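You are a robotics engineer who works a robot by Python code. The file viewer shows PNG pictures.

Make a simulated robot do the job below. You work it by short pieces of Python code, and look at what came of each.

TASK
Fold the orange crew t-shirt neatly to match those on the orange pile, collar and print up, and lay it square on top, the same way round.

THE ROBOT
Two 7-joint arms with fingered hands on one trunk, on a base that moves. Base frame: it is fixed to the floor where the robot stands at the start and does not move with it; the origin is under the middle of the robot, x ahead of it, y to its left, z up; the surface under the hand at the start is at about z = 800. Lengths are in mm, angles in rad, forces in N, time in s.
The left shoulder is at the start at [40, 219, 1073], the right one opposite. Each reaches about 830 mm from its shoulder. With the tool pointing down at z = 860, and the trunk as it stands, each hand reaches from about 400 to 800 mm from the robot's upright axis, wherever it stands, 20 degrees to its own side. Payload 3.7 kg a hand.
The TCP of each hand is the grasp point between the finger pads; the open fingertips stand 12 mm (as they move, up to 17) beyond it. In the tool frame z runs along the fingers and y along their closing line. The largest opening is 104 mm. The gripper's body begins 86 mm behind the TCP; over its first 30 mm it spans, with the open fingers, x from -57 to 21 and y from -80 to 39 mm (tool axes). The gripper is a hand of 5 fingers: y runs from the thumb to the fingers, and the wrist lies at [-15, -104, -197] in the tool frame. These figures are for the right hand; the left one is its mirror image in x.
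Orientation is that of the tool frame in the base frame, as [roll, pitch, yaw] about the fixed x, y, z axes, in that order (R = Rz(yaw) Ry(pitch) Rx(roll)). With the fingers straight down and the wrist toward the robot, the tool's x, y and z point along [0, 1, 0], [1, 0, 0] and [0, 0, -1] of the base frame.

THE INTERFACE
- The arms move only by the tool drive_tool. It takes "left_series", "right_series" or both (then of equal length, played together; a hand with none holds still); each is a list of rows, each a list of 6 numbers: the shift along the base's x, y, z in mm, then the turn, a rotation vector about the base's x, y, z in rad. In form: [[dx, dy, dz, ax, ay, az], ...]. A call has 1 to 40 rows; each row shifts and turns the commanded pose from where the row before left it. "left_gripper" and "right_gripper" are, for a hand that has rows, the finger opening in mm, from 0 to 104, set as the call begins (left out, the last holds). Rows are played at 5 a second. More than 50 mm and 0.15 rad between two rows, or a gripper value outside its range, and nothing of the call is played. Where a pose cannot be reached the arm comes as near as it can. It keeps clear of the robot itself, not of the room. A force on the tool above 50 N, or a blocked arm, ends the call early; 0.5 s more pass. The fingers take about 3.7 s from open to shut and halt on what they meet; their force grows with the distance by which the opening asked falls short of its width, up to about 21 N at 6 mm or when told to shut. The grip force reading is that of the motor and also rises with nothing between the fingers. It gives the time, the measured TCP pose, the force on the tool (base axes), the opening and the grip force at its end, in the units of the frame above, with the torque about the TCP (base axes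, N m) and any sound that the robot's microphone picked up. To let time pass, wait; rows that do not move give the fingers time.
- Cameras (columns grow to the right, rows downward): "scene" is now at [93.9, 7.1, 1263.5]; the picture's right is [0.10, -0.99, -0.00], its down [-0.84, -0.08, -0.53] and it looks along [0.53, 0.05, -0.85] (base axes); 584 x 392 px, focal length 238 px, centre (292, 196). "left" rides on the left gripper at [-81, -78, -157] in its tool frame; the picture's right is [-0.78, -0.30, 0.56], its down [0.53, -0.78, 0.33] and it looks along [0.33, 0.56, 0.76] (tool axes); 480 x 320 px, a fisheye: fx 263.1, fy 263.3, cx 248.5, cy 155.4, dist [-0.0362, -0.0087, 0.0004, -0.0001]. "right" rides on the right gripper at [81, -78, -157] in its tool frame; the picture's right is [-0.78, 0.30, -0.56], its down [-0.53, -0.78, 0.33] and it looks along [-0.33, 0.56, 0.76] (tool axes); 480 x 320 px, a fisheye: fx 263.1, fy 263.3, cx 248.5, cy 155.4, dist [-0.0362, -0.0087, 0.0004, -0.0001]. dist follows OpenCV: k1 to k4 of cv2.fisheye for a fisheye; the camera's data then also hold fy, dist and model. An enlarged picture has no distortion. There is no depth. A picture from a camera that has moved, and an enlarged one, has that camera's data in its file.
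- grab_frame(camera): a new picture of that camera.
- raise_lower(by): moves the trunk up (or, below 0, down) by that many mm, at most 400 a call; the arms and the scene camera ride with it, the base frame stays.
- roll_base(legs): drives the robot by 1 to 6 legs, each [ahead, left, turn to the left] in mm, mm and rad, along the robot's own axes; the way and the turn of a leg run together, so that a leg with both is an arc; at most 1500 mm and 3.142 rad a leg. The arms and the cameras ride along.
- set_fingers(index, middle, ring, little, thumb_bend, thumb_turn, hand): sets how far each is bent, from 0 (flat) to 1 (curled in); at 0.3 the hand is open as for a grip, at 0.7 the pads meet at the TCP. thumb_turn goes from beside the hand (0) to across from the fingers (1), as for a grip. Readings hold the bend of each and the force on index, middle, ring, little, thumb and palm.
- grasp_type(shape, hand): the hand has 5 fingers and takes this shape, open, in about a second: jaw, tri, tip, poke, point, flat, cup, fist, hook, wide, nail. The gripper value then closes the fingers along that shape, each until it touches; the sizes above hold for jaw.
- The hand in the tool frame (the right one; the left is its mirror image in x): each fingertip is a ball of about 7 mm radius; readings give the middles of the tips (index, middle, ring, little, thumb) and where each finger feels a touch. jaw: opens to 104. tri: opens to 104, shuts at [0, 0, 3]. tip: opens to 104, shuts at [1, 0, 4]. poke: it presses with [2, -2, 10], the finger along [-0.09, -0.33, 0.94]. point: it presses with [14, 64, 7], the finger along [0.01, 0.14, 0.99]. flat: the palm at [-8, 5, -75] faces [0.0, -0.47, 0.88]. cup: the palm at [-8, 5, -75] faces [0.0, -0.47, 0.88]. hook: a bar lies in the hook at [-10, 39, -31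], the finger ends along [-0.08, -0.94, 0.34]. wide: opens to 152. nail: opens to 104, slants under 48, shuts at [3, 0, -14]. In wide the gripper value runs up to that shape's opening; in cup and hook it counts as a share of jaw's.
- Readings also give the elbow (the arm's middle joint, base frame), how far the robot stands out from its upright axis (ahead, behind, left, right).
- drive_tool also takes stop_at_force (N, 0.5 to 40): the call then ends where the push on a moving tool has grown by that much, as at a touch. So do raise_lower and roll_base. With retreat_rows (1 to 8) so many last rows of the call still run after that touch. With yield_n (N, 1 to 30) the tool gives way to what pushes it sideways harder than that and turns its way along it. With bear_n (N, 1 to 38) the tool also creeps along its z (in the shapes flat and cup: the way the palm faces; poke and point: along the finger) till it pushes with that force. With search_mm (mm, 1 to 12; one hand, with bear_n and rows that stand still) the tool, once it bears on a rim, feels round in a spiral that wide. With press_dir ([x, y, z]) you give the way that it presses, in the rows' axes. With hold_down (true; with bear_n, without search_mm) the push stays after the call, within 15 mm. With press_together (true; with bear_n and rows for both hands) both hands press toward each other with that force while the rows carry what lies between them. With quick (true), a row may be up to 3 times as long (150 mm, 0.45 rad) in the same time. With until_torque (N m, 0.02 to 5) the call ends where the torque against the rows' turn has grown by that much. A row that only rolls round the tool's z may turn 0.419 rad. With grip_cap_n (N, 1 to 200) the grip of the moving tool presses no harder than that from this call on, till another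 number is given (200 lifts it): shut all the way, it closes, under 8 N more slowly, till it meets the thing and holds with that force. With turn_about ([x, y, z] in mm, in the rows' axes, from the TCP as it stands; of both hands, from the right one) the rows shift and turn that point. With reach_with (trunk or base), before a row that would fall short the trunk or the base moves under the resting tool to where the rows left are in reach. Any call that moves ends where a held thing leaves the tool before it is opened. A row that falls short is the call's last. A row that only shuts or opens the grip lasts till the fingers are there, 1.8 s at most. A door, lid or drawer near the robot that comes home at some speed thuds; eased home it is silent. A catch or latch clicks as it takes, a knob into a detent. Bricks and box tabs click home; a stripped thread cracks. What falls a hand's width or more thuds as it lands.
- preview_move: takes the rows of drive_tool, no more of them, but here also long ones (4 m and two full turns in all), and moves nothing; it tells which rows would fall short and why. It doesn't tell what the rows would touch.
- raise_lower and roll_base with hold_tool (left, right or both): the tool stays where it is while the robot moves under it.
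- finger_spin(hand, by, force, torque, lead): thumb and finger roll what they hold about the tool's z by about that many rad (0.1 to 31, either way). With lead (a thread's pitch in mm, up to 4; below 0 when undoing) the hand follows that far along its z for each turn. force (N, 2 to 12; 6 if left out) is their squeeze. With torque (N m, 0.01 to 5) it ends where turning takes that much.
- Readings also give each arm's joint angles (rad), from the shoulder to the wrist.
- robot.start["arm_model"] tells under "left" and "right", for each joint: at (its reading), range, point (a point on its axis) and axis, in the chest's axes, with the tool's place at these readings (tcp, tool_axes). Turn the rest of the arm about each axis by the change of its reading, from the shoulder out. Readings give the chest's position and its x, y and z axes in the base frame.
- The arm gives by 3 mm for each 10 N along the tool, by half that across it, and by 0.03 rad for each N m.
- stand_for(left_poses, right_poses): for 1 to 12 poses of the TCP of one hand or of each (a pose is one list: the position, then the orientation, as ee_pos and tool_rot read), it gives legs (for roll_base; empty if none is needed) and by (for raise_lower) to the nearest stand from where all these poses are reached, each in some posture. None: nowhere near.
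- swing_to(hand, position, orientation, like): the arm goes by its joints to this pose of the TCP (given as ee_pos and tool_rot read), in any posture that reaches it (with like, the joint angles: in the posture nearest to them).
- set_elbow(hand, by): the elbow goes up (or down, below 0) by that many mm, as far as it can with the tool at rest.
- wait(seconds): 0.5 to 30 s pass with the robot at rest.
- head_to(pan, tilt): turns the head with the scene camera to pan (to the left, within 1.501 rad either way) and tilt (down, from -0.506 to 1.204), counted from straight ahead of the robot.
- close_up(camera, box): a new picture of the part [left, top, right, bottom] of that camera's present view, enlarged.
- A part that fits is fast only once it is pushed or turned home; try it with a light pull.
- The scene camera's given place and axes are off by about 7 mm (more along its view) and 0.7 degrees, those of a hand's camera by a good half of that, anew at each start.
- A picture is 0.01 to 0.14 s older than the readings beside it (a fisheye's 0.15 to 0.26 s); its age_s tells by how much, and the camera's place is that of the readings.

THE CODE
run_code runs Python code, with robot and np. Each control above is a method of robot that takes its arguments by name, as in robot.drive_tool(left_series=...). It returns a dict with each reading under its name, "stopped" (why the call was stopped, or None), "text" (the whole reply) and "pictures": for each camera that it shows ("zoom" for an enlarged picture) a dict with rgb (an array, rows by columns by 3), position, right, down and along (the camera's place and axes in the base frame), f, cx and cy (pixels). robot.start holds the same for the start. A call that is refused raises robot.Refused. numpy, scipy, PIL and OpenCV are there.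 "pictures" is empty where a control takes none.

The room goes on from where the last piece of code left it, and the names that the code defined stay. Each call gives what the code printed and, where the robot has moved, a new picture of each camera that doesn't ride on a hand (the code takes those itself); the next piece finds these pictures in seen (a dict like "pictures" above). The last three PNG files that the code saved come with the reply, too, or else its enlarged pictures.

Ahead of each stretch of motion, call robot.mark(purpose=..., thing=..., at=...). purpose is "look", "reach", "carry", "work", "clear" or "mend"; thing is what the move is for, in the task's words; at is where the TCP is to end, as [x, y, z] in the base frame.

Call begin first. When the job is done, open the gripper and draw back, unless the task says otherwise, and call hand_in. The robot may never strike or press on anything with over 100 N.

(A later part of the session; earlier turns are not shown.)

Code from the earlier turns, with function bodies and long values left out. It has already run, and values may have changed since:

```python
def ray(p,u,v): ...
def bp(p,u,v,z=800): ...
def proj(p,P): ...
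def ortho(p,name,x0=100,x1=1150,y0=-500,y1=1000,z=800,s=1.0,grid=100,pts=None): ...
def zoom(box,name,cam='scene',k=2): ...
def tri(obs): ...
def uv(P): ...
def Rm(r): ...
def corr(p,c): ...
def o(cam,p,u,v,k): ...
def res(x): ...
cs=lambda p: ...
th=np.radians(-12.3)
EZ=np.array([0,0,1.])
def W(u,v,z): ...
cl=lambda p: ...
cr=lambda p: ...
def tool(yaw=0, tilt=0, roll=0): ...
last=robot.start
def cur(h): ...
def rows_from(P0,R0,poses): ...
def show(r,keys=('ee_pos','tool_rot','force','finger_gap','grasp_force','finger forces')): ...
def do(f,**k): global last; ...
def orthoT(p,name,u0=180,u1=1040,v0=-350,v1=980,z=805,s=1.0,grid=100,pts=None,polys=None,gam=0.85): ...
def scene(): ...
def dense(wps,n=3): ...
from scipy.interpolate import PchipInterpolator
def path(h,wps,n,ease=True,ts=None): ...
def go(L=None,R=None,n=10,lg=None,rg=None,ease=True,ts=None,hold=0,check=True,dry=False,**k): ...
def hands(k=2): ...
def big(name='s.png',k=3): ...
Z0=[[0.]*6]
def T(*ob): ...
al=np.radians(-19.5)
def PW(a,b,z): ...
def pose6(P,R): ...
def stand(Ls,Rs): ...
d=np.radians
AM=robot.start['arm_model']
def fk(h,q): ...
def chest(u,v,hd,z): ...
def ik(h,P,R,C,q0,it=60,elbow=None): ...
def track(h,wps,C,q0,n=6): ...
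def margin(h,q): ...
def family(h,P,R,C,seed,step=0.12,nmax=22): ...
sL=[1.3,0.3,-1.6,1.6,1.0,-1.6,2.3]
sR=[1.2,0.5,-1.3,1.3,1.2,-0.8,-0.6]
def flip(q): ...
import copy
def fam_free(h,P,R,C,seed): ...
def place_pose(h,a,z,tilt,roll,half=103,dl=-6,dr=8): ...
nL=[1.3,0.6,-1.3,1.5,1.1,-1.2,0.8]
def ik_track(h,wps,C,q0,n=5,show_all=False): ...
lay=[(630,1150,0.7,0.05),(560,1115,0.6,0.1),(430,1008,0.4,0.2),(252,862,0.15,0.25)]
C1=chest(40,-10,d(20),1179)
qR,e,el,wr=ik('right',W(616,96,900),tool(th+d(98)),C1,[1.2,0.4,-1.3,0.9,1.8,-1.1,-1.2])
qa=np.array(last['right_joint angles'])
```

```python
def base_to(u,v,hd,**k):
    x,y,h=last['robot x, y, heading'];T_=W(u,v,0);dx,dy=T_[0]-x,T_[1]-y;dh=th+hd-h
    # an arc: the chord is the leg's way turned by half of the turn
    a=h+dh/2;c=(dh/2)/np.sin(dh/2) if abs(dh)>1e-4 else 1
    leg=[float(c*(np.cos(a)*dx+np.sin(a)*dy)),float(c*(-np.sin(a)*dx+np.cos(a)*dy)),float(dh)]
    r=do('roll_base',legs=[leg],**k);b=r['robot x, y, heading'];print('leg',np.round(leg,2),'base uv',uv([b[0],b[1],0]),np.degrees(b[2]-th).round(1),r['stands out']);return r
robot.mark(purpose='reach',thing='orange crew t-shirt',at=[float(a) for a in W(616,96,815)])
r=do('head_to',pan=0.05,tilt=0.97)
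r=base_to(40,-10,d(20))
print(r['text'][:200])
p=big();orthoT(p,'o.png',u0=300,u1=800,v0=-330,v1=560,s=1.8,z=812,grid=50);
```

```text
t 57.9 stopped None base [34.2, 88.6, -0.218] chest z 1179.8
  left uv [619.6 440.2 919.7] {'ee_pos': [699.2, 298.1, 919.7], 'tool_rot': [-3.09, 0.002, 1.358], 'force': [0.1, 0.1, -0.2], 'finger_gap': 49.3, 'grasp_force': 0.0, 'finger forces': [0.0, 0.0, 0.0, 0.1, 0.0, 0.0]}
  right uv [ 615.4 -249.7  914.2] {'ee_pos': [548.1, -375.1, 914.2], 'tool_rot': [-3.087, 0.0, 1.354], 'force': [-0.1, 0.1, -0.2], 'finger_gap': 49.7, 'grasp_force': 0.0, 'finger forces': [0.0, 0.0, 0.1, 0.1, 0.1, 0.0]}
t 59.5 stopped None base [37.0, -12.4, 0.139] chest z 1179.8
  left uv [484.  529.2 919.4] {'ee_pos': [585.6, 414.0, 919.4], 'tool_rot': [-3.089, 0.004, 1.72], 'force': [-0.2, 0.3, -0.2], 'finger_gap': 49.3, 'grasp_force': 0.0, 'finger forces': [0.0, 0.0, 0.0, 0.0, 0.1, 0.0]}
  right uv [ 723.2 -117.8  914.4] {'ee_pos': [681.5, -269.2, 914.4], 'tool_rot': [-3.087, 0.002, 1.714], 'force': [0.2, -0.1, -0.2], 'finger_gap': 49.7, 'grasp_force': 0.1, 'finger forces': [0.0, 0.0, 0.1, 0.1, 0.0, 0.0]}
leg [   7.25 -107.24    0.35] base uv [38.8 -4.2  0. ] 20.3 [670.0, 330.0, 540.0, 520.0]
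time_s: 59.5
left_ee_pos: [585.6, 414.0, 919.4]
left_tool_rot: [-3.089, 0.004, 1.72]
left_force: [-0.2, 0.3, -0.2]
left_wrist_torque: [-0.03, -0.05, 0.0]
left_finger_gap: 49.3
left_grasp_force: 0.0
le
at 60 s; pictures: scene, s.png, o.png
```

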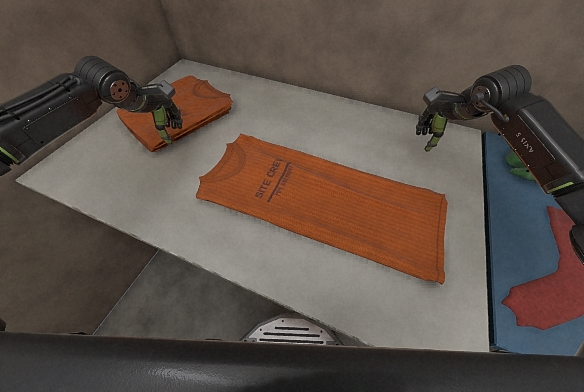

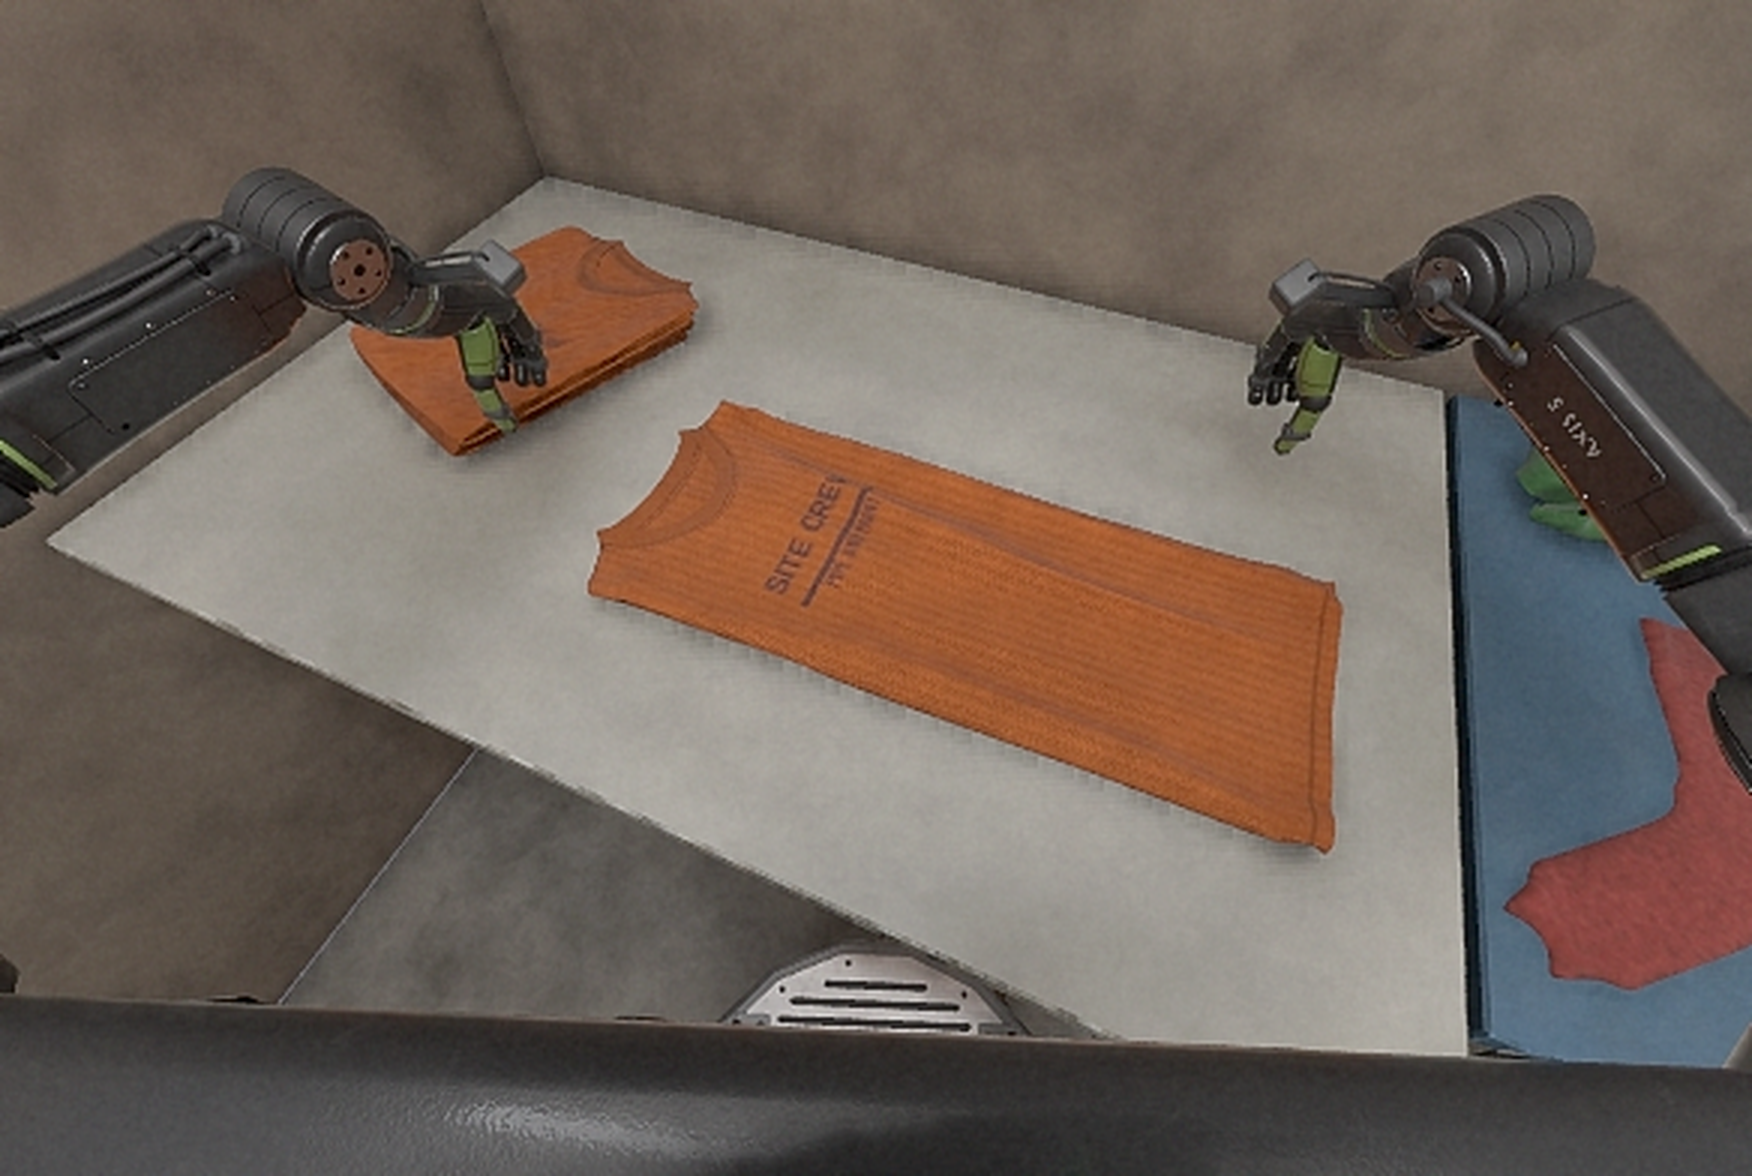

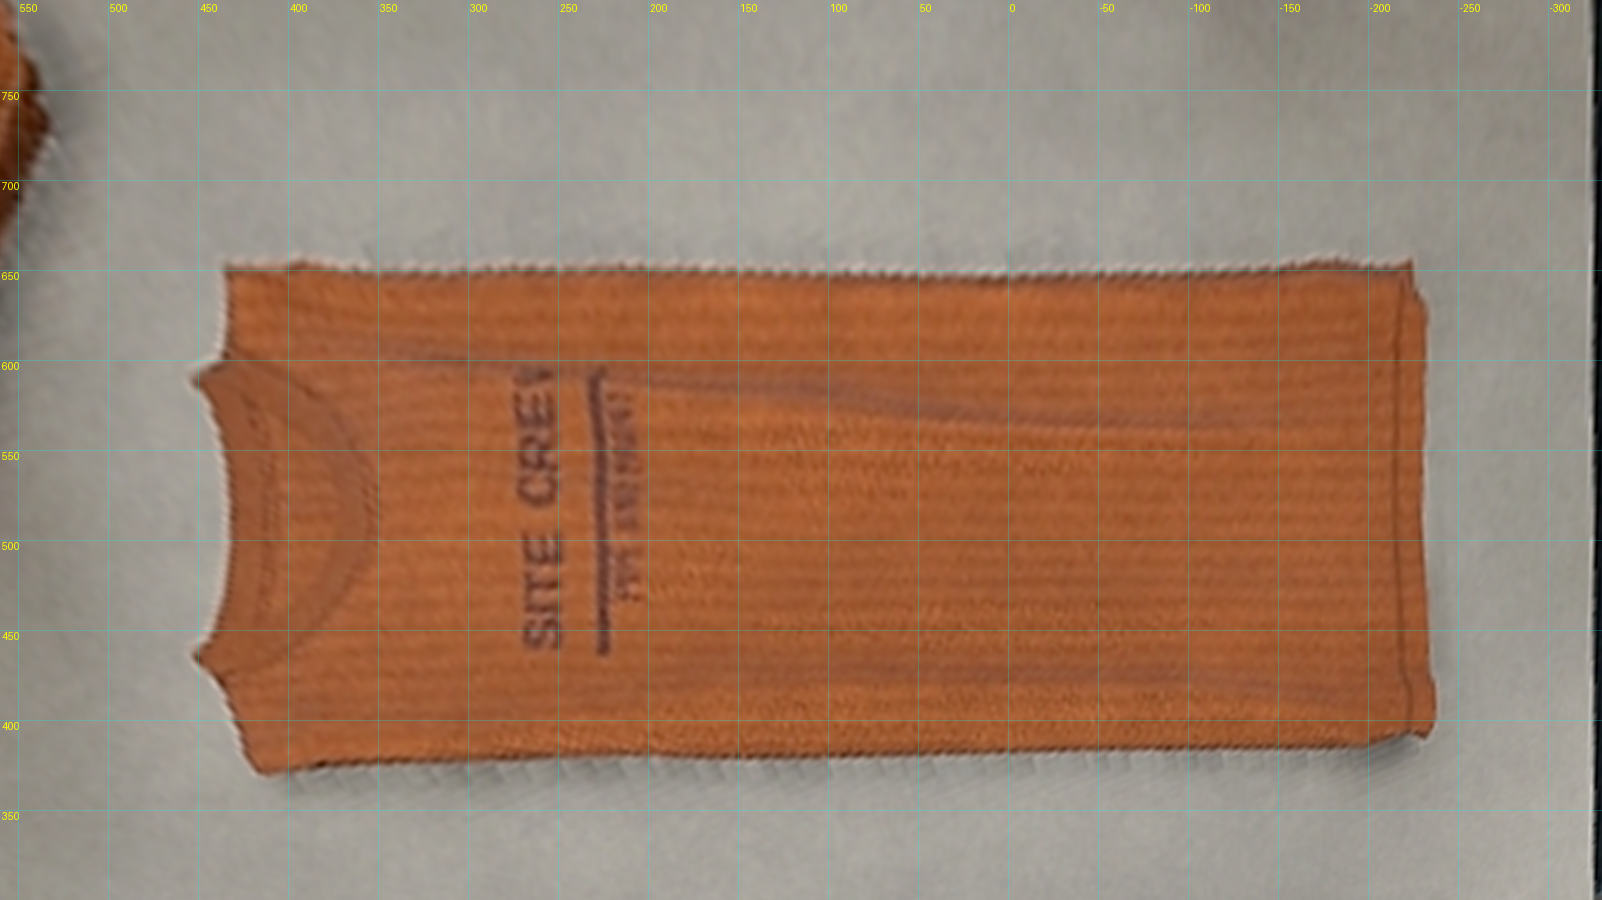

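```python
RR=tool(th+d(98));RL=tool(th+d(83))
P_=W(618,96,900)
r=do('swing_to',hand='right',position=[float(x) for x in P_],orientation=pose6(P_,RR)[3:],like=[float(x) for x in qR])
print(r['right_joint angles'],uv(r['right_elbow']))
def two(cu,cv,z,hd,half=103,tl=0,rl=0,dl=-7,dr=8):
    # hands on a line through (cu,cv); hd: way that the collar half faces, in the table's frame
    n=np.array([-np.sin(hd),np.cos(hd)])
    return (W(cu+n[0]*half,cv+n[1]*half,z),tool(th+hd+d(dl),tl,rl)),(W(cu-n[0]*half,cv-n[1]*half,z),tool(th+hd+d(dr),tl,rl))
seq=[two(515,96,860,d(90)),two(515,96,815,d(90)),two(515,96,1000,d(90)),two(515,96,1120,d(85)),two(515,120,1200,d(60)),two(560,200,1215,d(20),tl=0.4)]
Lw=[cur('left'),(W(430,250,920),tool(th+d(55)))]+[s[0] for s in seq];Rw=[cur('right'),cur('right')]+[s[1] for s in seq]
pv=robot.preview_move(left_series=rows_from(*cur('left'),dense(Lw,4)[1:]),right_series=rows_from(*cur('right'),dense(Rw,4)[1:]));print([l[:360] for l in pv['text'].split('\n') if 'fingertips' not in l])
H=hands()
```

```text
t 65.0 stopped None base [37.0, -12.7, 0.139] chest z 1180.3
  left uv [484.6 528.7 919.6] {'ee_pos': [586.1, 413.3, 919.6], 'tool_rot': [-3.089, 0.002, 1.718], 'force': [0.0, -0.2, 0.1], 'finger_gap': 49.3, 'grasp_force': 0.1, 'finger forces': [0.1, 0.1, 0.0, 0.0, 0.0, 0.0]}
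  right uv [618.6  96.  900.4] {'ee_pos': [624.8, -38.0, 900.4], 'tool_rot': [3.14, 0.0, 3.063], 'force': [0.2, -0.2, -0.4], 'finger_gap': 49.7, 'grasp_force': 0.1, 'finger forces': [0.1, 0.0, 0.1, 0.1, 0.0, 0.0]}
[1.271, 0.515, -1.29, 1.148, 1.758, -1.122, -0.864] [ 460.6 -234.4 1100.1]
['every row is in reach']
at 65 s; pictures: scene, hands.png
```

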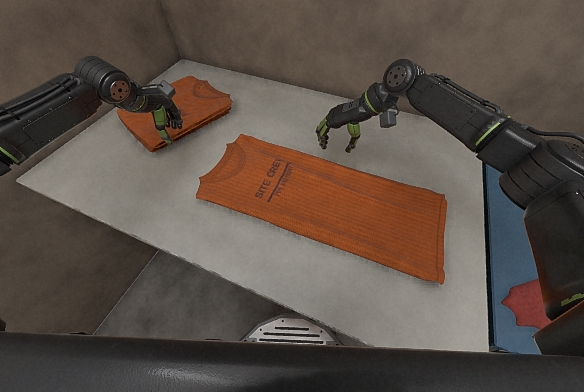

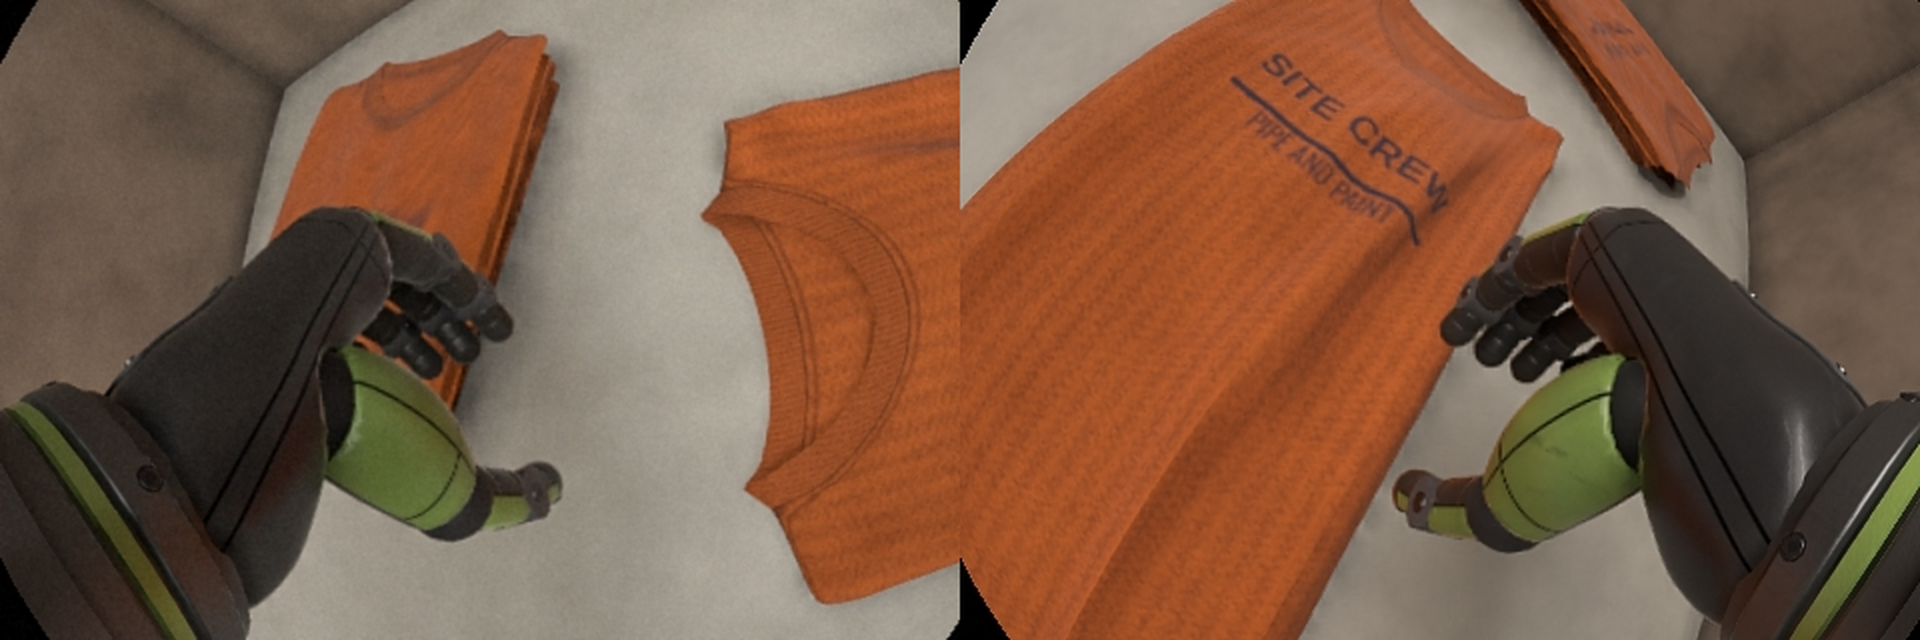

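```python
robot.mark(purpose='reach',thing='orange crew t-shirt',at=[float(a) for a in W(413,96,820)])
r=go(L=[(W(425,270,915),tool(th+d(56))),(W(411,105,875),tool(th+d(81))),(W(413,96,832),RL)],R=[(W(618,96,895),RR),(W(617,96,868),RR),(W(616,96,828),RR)],n=18,lg=56,rg=56,ts=[0.5,0.85,1])
print(r['left_joint angles'],uv(r['left_elbow']))
r=do('drive_tool',left_series=Z0*6,right_series=Z0*6,bear_n=8)
H=hands();p=big()
```

```text
t 69.8 stopped None base [37.0, -12.7, 0.139] chest z 1179.7
  left uv [412.6  95.7 831.9] {'ee_pos': [423.5, 5.6, 831.9], 'tool_rot': [3.138, -0.002, 2.803], 'force': [0.0, 0.0, 0.2], 'finger_gap': 54.9, 'grasp_force': 0.1, 'finger forces': [0.0, 0.0, 0.0, 0.1, 0.1, 0.1]}
  right uv [615.7  95.3 827.8] {'ee_pos': [621.9, -38.1, 827.8], 'tool_rot': [3.14, 0.0, 3.074], 'force': [0.0, -0.1, -0.1], 'finger_gap': 54.9, 'grasp_force': 0.1, 'finger forces': [0.0, 0.1, 0.0, 0.0, 0.0, 0.0]}
[1.276, -0.096, -1.77, 1.548, 1.044, -2.009, 2.756] [ 299.3  269.2 1083.9]
t 71.4 stopped None base [37.0, -12.7, 0.139] chest z 1179.7
  left uv [412.3  95.6 818.6] {'ee_pos': [423.2, 5.6, 818.6], 'tool_rot': [3.136, 0.0, 2.803], 'force': [-0.1, -0.1, 2.4], 'finger_gap': 54.9, 'grasp_force': 0.1, 'finger forces': [0.0, 0.1, 0.0, 0.1, 0.0, 0.0]}
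  right uv [615.8  96.5 812.1] {'ee_pos': [622.2, -36.9, 812.1], 'tool_rot': [3.136, 0.002, 3.072], 'force': [-1.1, -0.7, 7.7], 'finger_gap': 56.0, 'grasp_force': 0.1, 'finger forces': [0.1, 0.0, 0.0, 0.0, 0.0, 0.0]}
at 72 s; pictures: scene, hands.png, s.png
```

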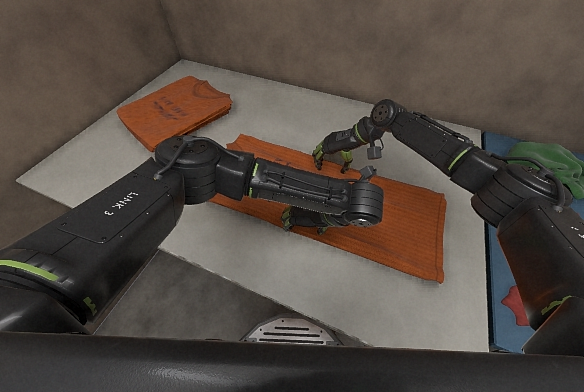

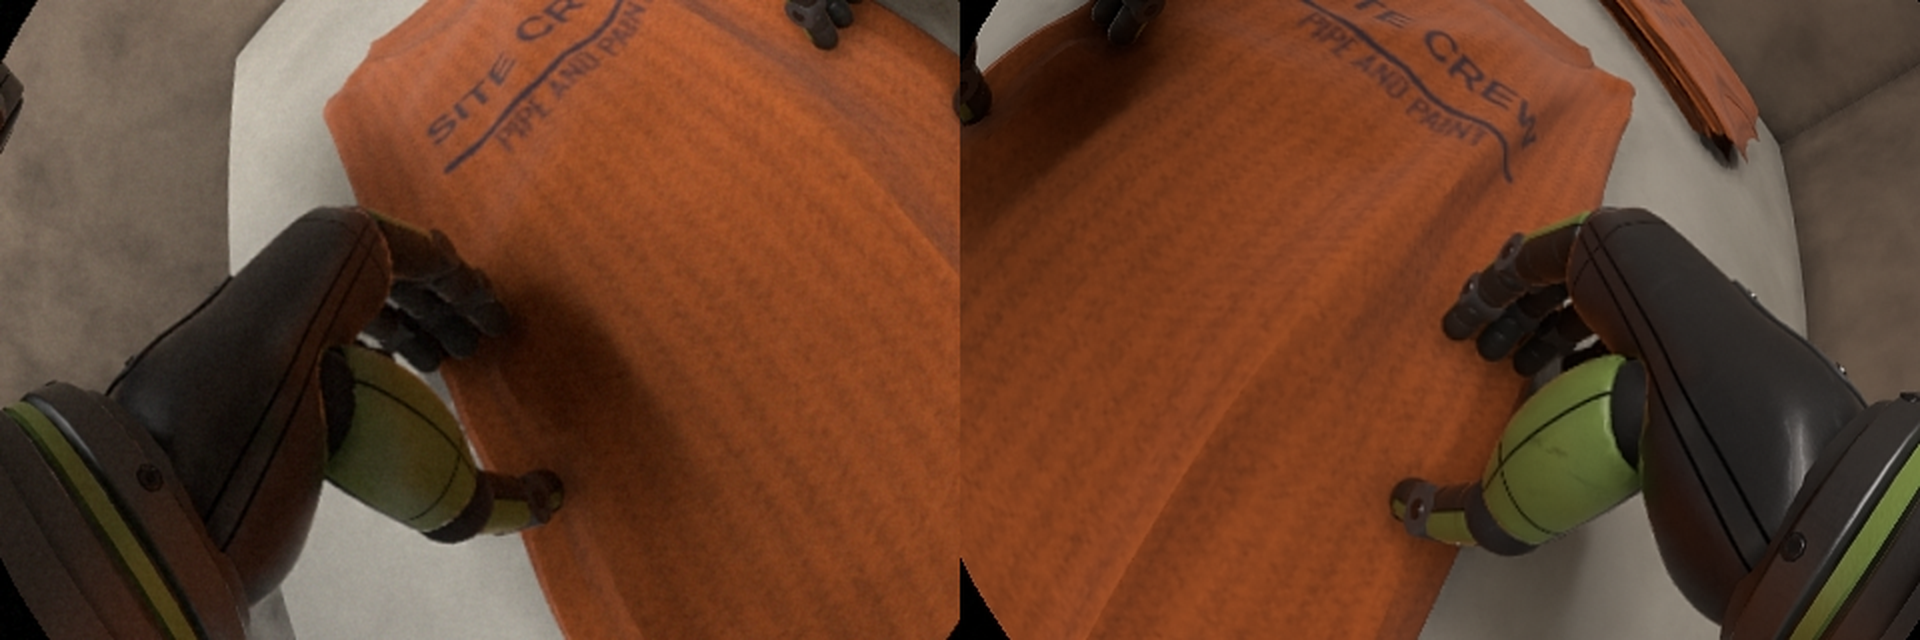

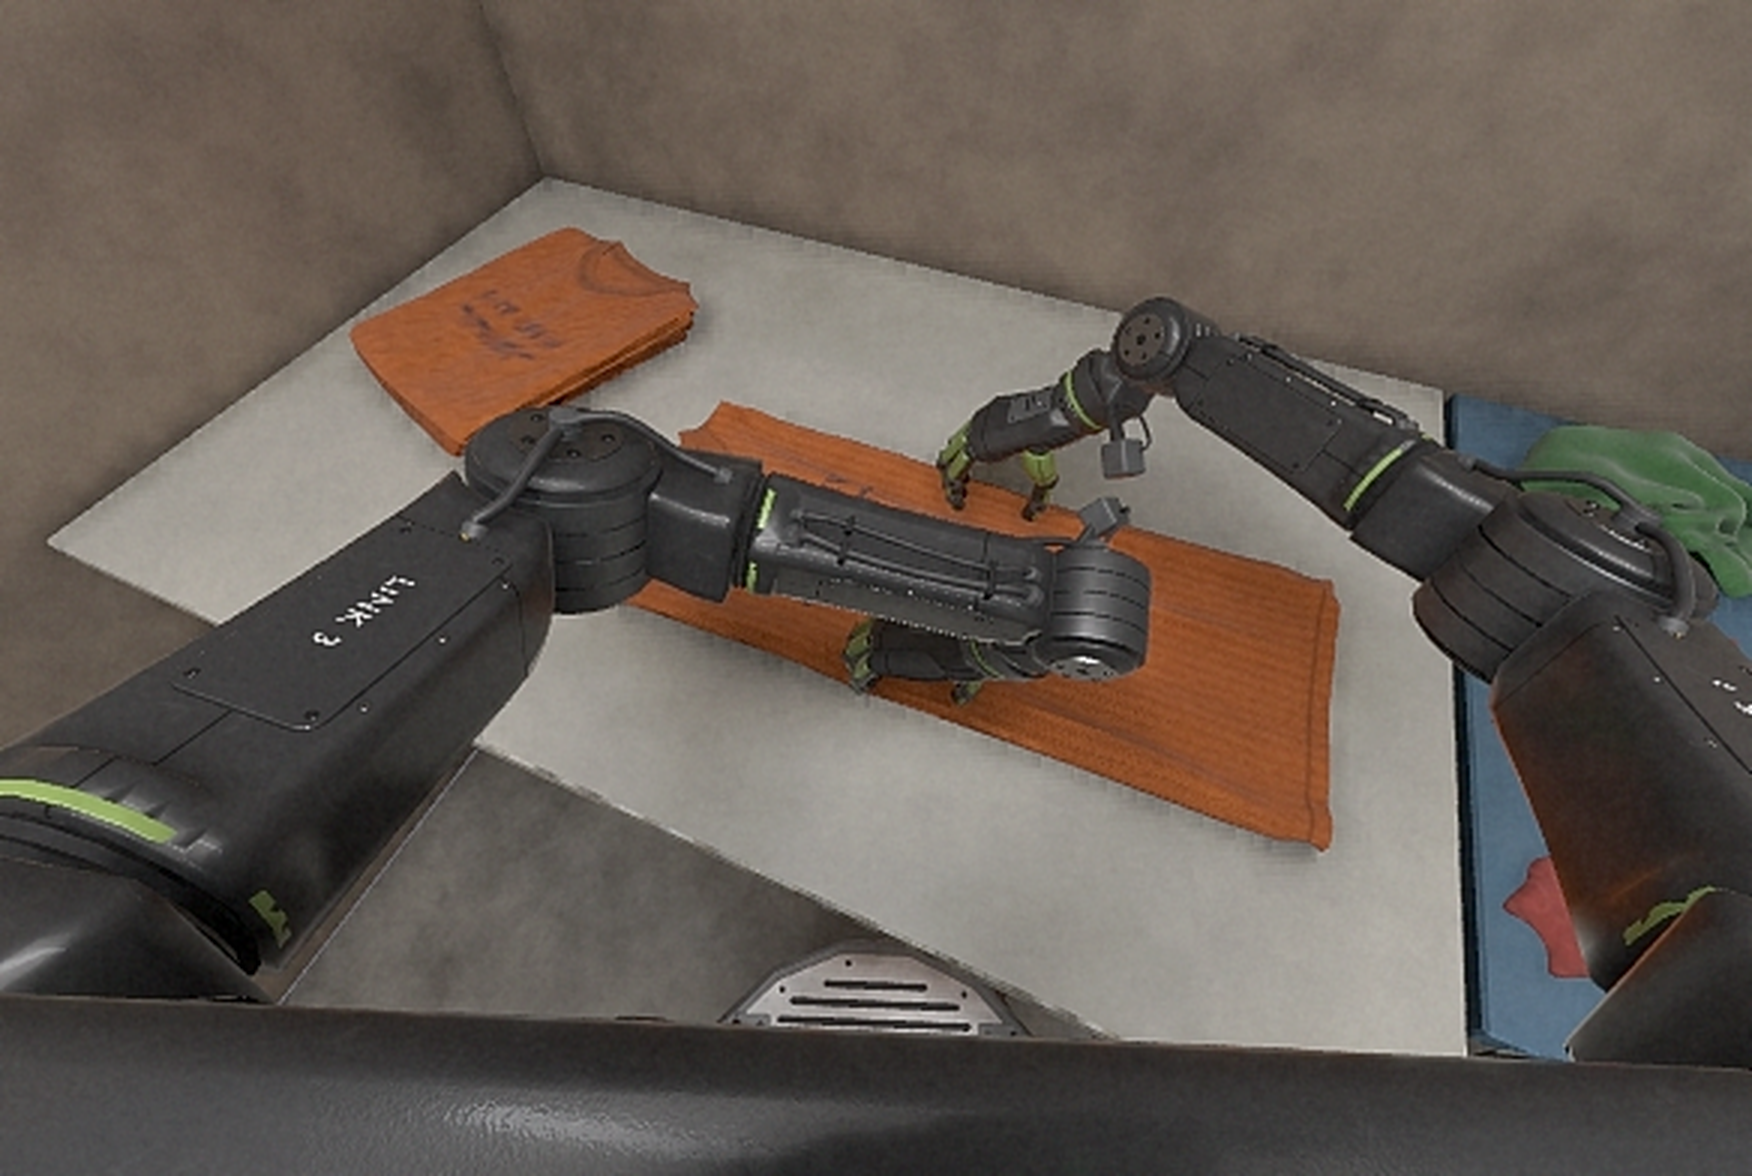

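```python
r=do('drive_tool',left_series=Z0*4,right_series=Z0*4,bear_n=8)
if min(r['left_force'][2],r['right_force'][2])>5:
    r=do('drive_tool',left_series=Z0*5,right_series=Z0*5,left_gripper=0,right_gripper=0,bear_n=8)
    print(r['left_fingertips'],r['right_fingertips'])
H=hands();p=big()
```

```text
t 72.7 stopped None base [37.0, -12.7, 0.139] chest z 1179.7
  left uv [412.5  96.1 817.4] {'ee_pos': [423.5, 6.0, 817.4], 'tool_rot': [3.134, 0.002, 2.803], 'force': [0.3, 0.0, 6.7], 'finger_gap': 55.6, 'grasp_force': 0.1, 'finger forces': [0.0, 0.0, 0.1, 0.0, 0.0, 0.0]}
  right uv [616.   96.9 811.9] {'ee_pos': [622.5, -36.6, 811.9], 'tool_rot': [3.136, 0.002, 3.072], 'force': [-1.1, -0.9, 7.4], 'finger_gap': 55.6, 'grasp_force': 0.0, 'finger forces': [0.0, 0.0, 0.1, 0.1, 0.1, 0.0]}
t 76.5 stopped None base [37.0, -12.7, 0.139] chest z 1179.7
  left uv [412.2  96.  817.2] {'ee_pos': [423.2, 6.0, 817.2], 'tool_rot': [3.138, 0.002, 2.803], 'force': [-0.8, 0.1, 7.9], 'finger_gap': 0.0, 'grasp_force': 20.6, 'finger forces': [0.0, 0.1, 0.0, 0.0, 0.0, 0.0]}
  right uv [616.6  96.9 811.8] {'ee_pos': [623.1, -36.7, 811.8], 'tool_rot': [3.138, 0.005, 3.072], 'force': [0.3, -1.2, 7.9], 'finger_gap': 0.0, 'grasp_force': 21.2, 'finger forces': [0.0, 0.0, 0.1, 0.0, 0.0, 0.0]}
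[[-6.5, 2.4, 3.1], [11.2, 2.9, 4.0], [26.6, -0.3, 0.0], [42.8, 1.3, -12.0], [-1.1, -16.3, 2.7]] [[6.4, -1.2, 2.9], [-7.6, -1.3, 4.8], [-28.3, 0.6, 0.0], [-43.4, 1.1, -12.4], [0.2, -18.8, 3.7]]
at 77 s; pictures: scene, hands.png, s.png
```

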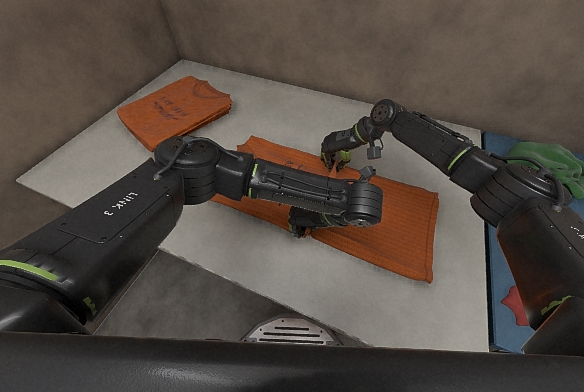

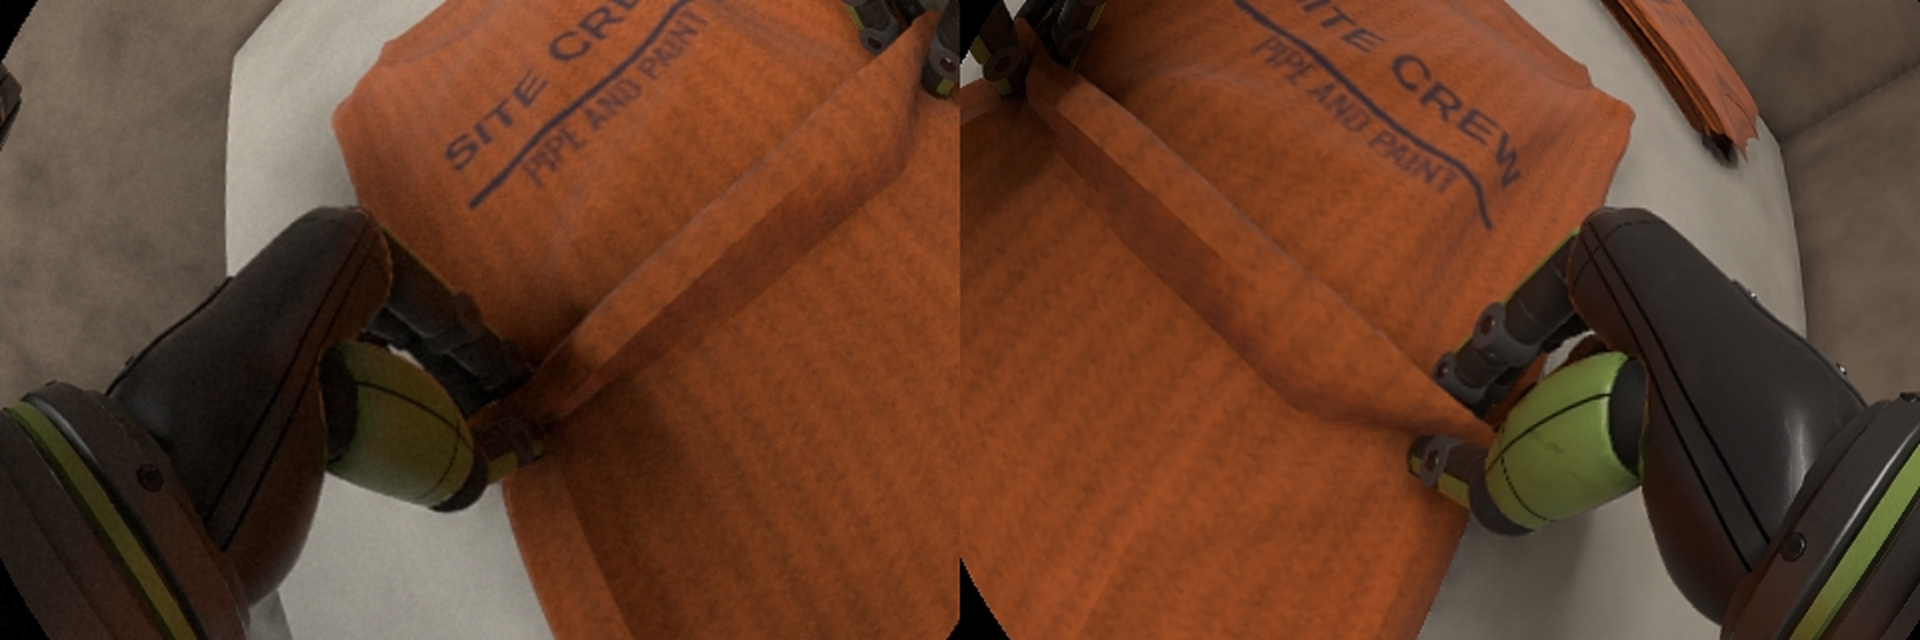

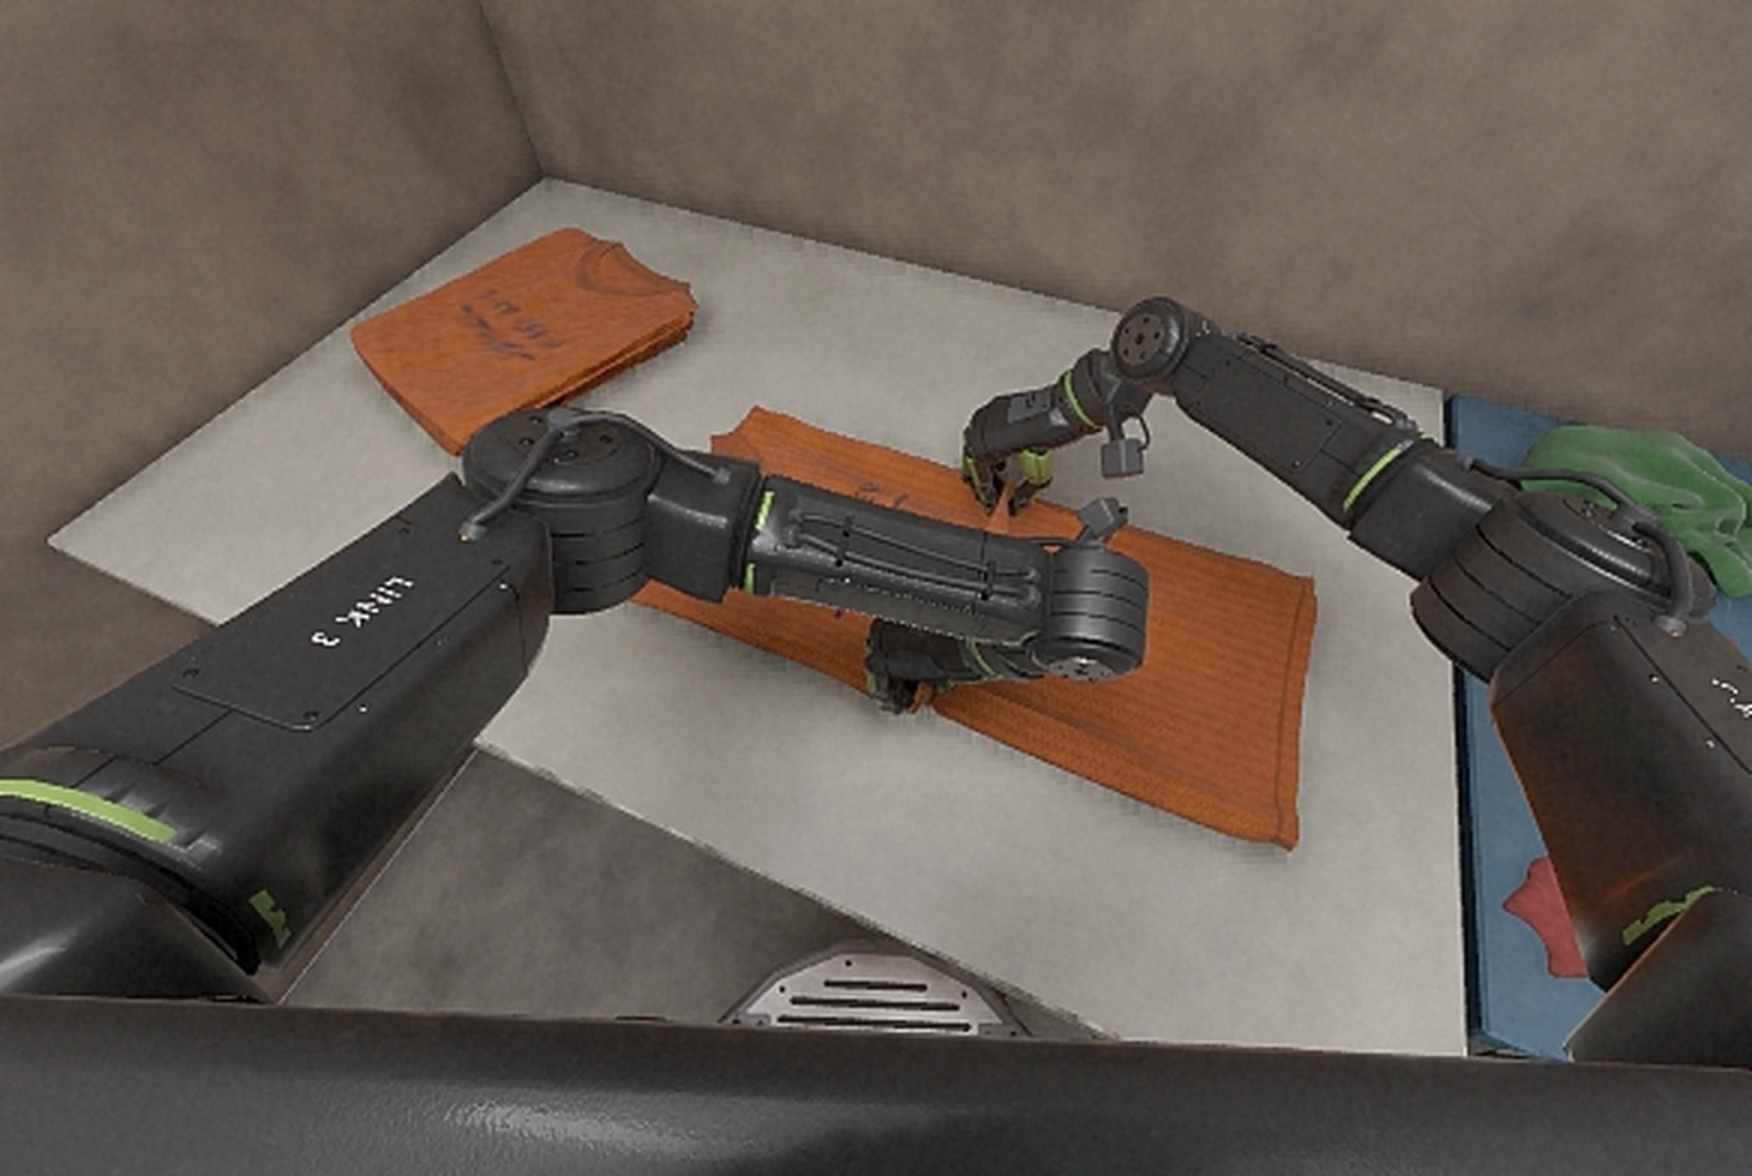

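```python
robot.mark(purpose='work',thing='orange crew t-shirt: fold in half',at=[float(a) for a in W(515,96,1190)])
r=go(L=[(W(411,96,990),RL)],R=[(W(618,96,985),RR)],n=12)
print(r['left_joint angles'],uv(r['left_elbow']))
H=hands();p=big()
```

```text
t 79.3 stopped None base [37.0, -12.7, 0.139] chest z 1180.4
  left uv [411.5  95.8 986.4] {'ee_pos': [422.5, 5.9, 986.4], 'tool_rot': [3.14, 0.0, 2.803], 'force': [0.0, -0.2, -0.4], 'finger_gap': 0.0, 'grasp_force': 21.1, 'finger forces': [0.0, 0.1, 0.1, 0.0, 0.0, 0.0]}
  right uv [617.1  94.7 980.1] {'ee_pos': [623.1, -38.9, 980.1], 'tool_rot': [-3.136, -0.007, 3.063], 'force': [0.0, 0.0, -0.8], 'finger_gap': 0.0, 'grasp_force': 21.6, 'finger forces': [0.1, 0.0, 0.1, 0.0, 0.0, 0.0]}
[1.744, -0.093, -1.714, 1.676, 1.522, -2.012, 2.803] [ 308.6  274.  1231.1]
at 80 s; pictures: scene, hands.png, s.png
```

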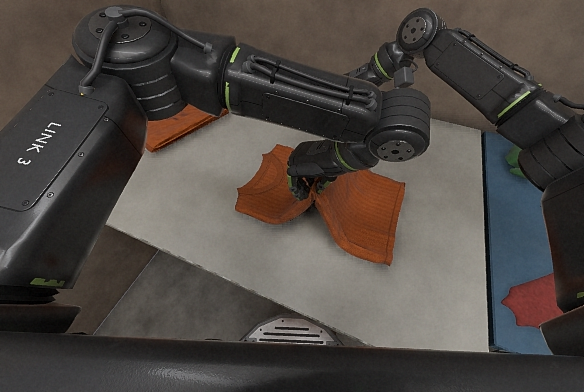

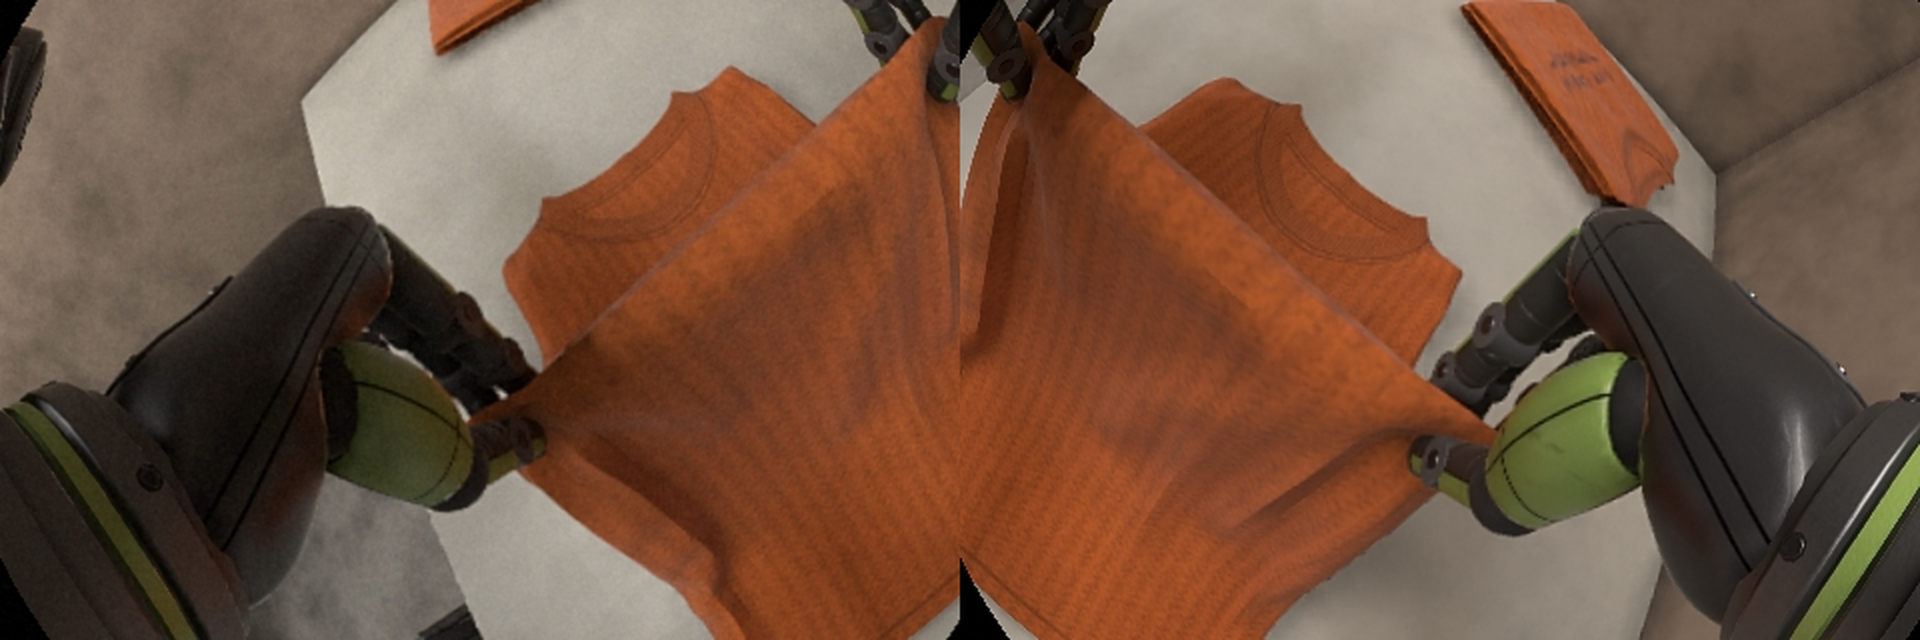

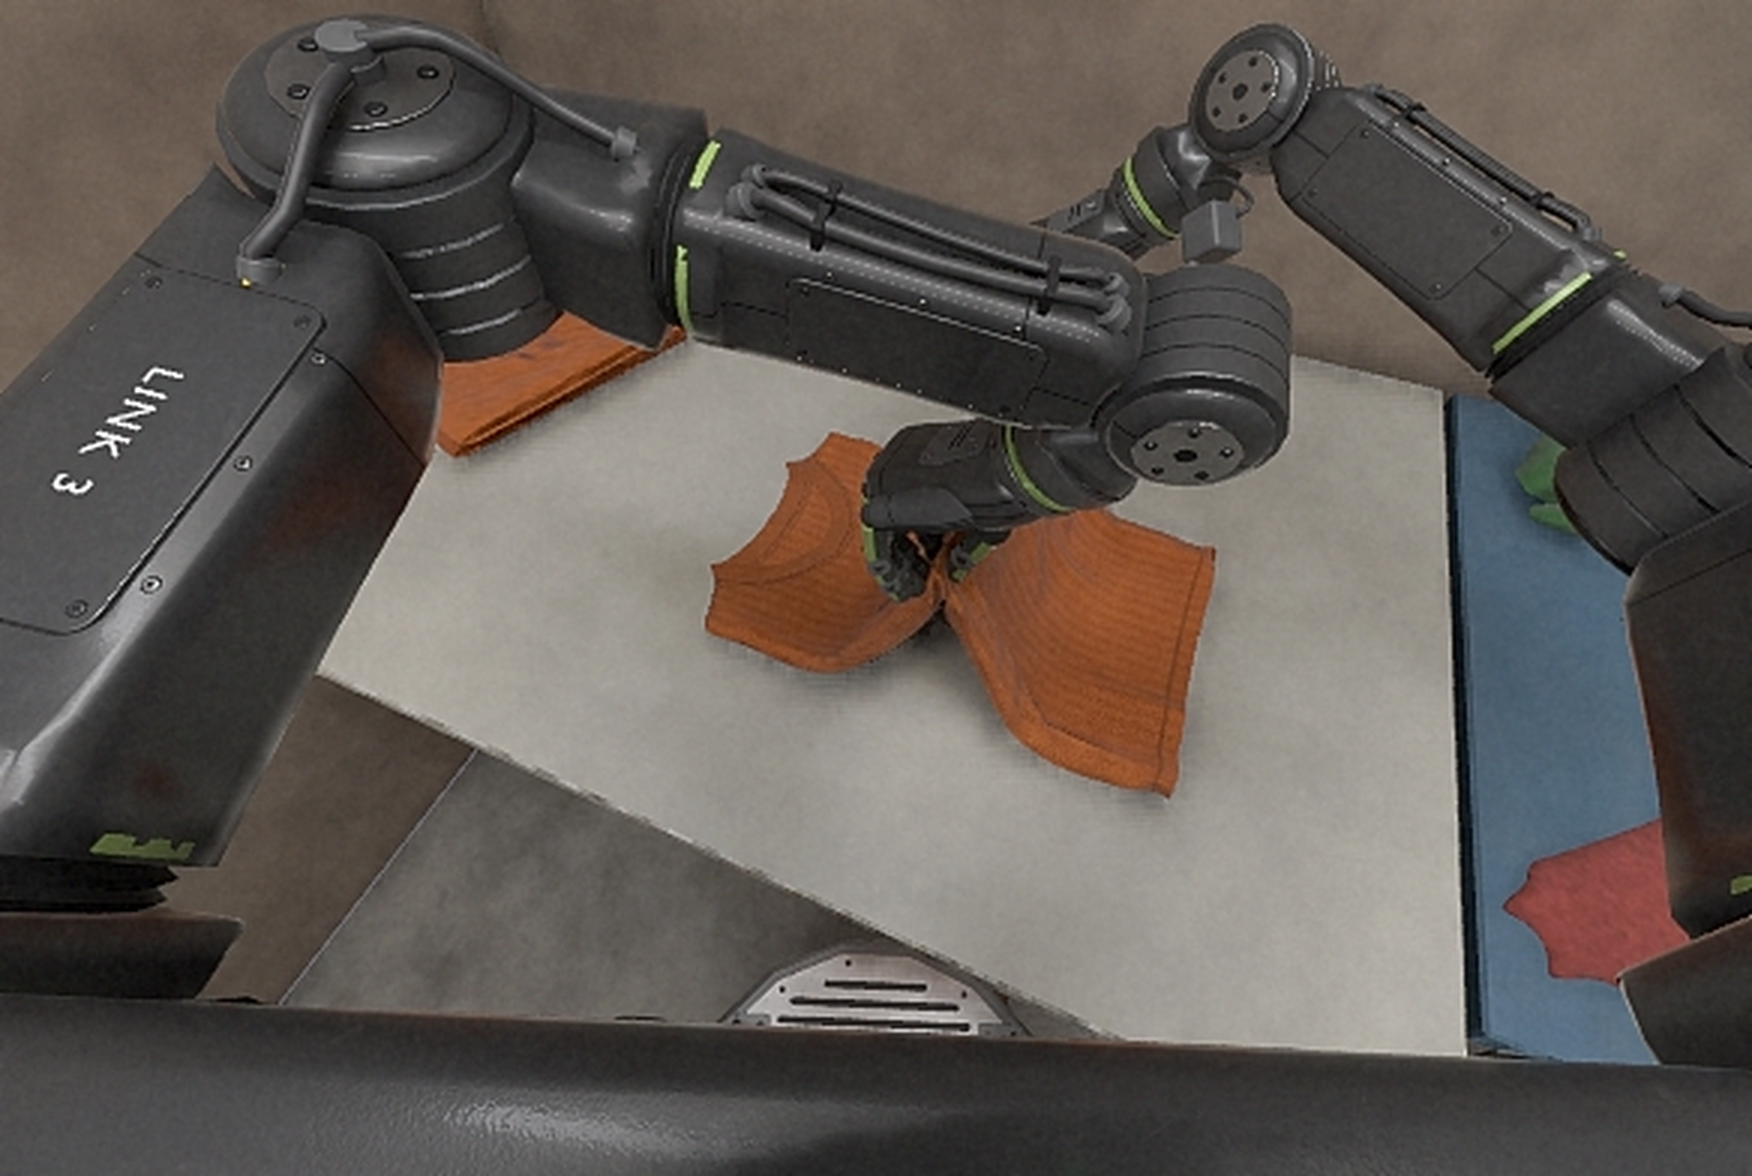

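```python
def both(seq,n,dzr=-5,**k):
    return go(L=[s[0] for s in seq],R=[(s[1][0]+dzr*EZ,s[1][1]) for s in seq],n=n,**k)
def two_dense(keys,m=4):
    keys=np.array(keys,float);t=np.arange(len(keys));f=PchipInterpolator(t,keys);out=[]
    for s in np.arange(1,(len(keys)-1)*m+1)/m:
        cu,cv,z,hd,half,tl,rl=f(s);out.append(two(cu,cv,z,d(hd),half,tl,rl))
    return out
keys=[(514.5,95.5,986,90,103,0,0),(515,96,1100,87,104,0,0),(518,104,1175,74,105,0.05,0),(545,170,1208,35,105,0.3,0),(579,267,1215,-5,105,0.5,0)]
seq=two_dense(keys)
robot.mark(purpose='carry',thing='orange crew t-shirt',at=[float(a) for a in PW(630,889,1200)])
r=both(seq,30,ts=list(np.arange(1,17)/16))
print(r['left_joint angles'],uv(r['left_elbow']),r['right_joint angles'],uv(r['right_elbow']),r['stands out'])
H=hands();p=big()
```

```text
t 86.7 stopped None base [37.0, -12.7, 0.139] chest z 1179.8
  left uv [ 587.3  372.1 1215.3] {'ee_pos': [653.1, 238.4, 1215.3], 'tool_rot': [2.644, 0.001, 1.155], 'force': [-0.1, -0.3, -0.5], 'finger_gap': 0.0, 'grasp_force': 21.2, 'finger forces': [0.0, 0.1, 0.0, 0.0, 0.0, 0.1]}
  right uv [ 569.5  162.3 1210. ] {'ee_pos': [591.0, 37.3, 1210.0], 'tool_rot': [2.639, 0.004, 1.413], 'force': [-0.7, 0.1, 0.1], 'finger_gap': 0.0, 'grasp_force': 20.6, 'finger forces': [0.1, 0.0, 0.0, 0.0, 0.1, 0.1]}
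[1.997, 0.803, -1.707, 1.447, 1.702, -0.639, 0.154] [ 128.   487.6 1273. ] [1.925, 0.232, -1.478, 1.7, 0.771, -1.838, 1.553] [ 448.9 -146.8 1289.9] [680.0, 330.0, 500.0, 330.0]
at 88 s; pictures: scene, hands.png, s.png
```

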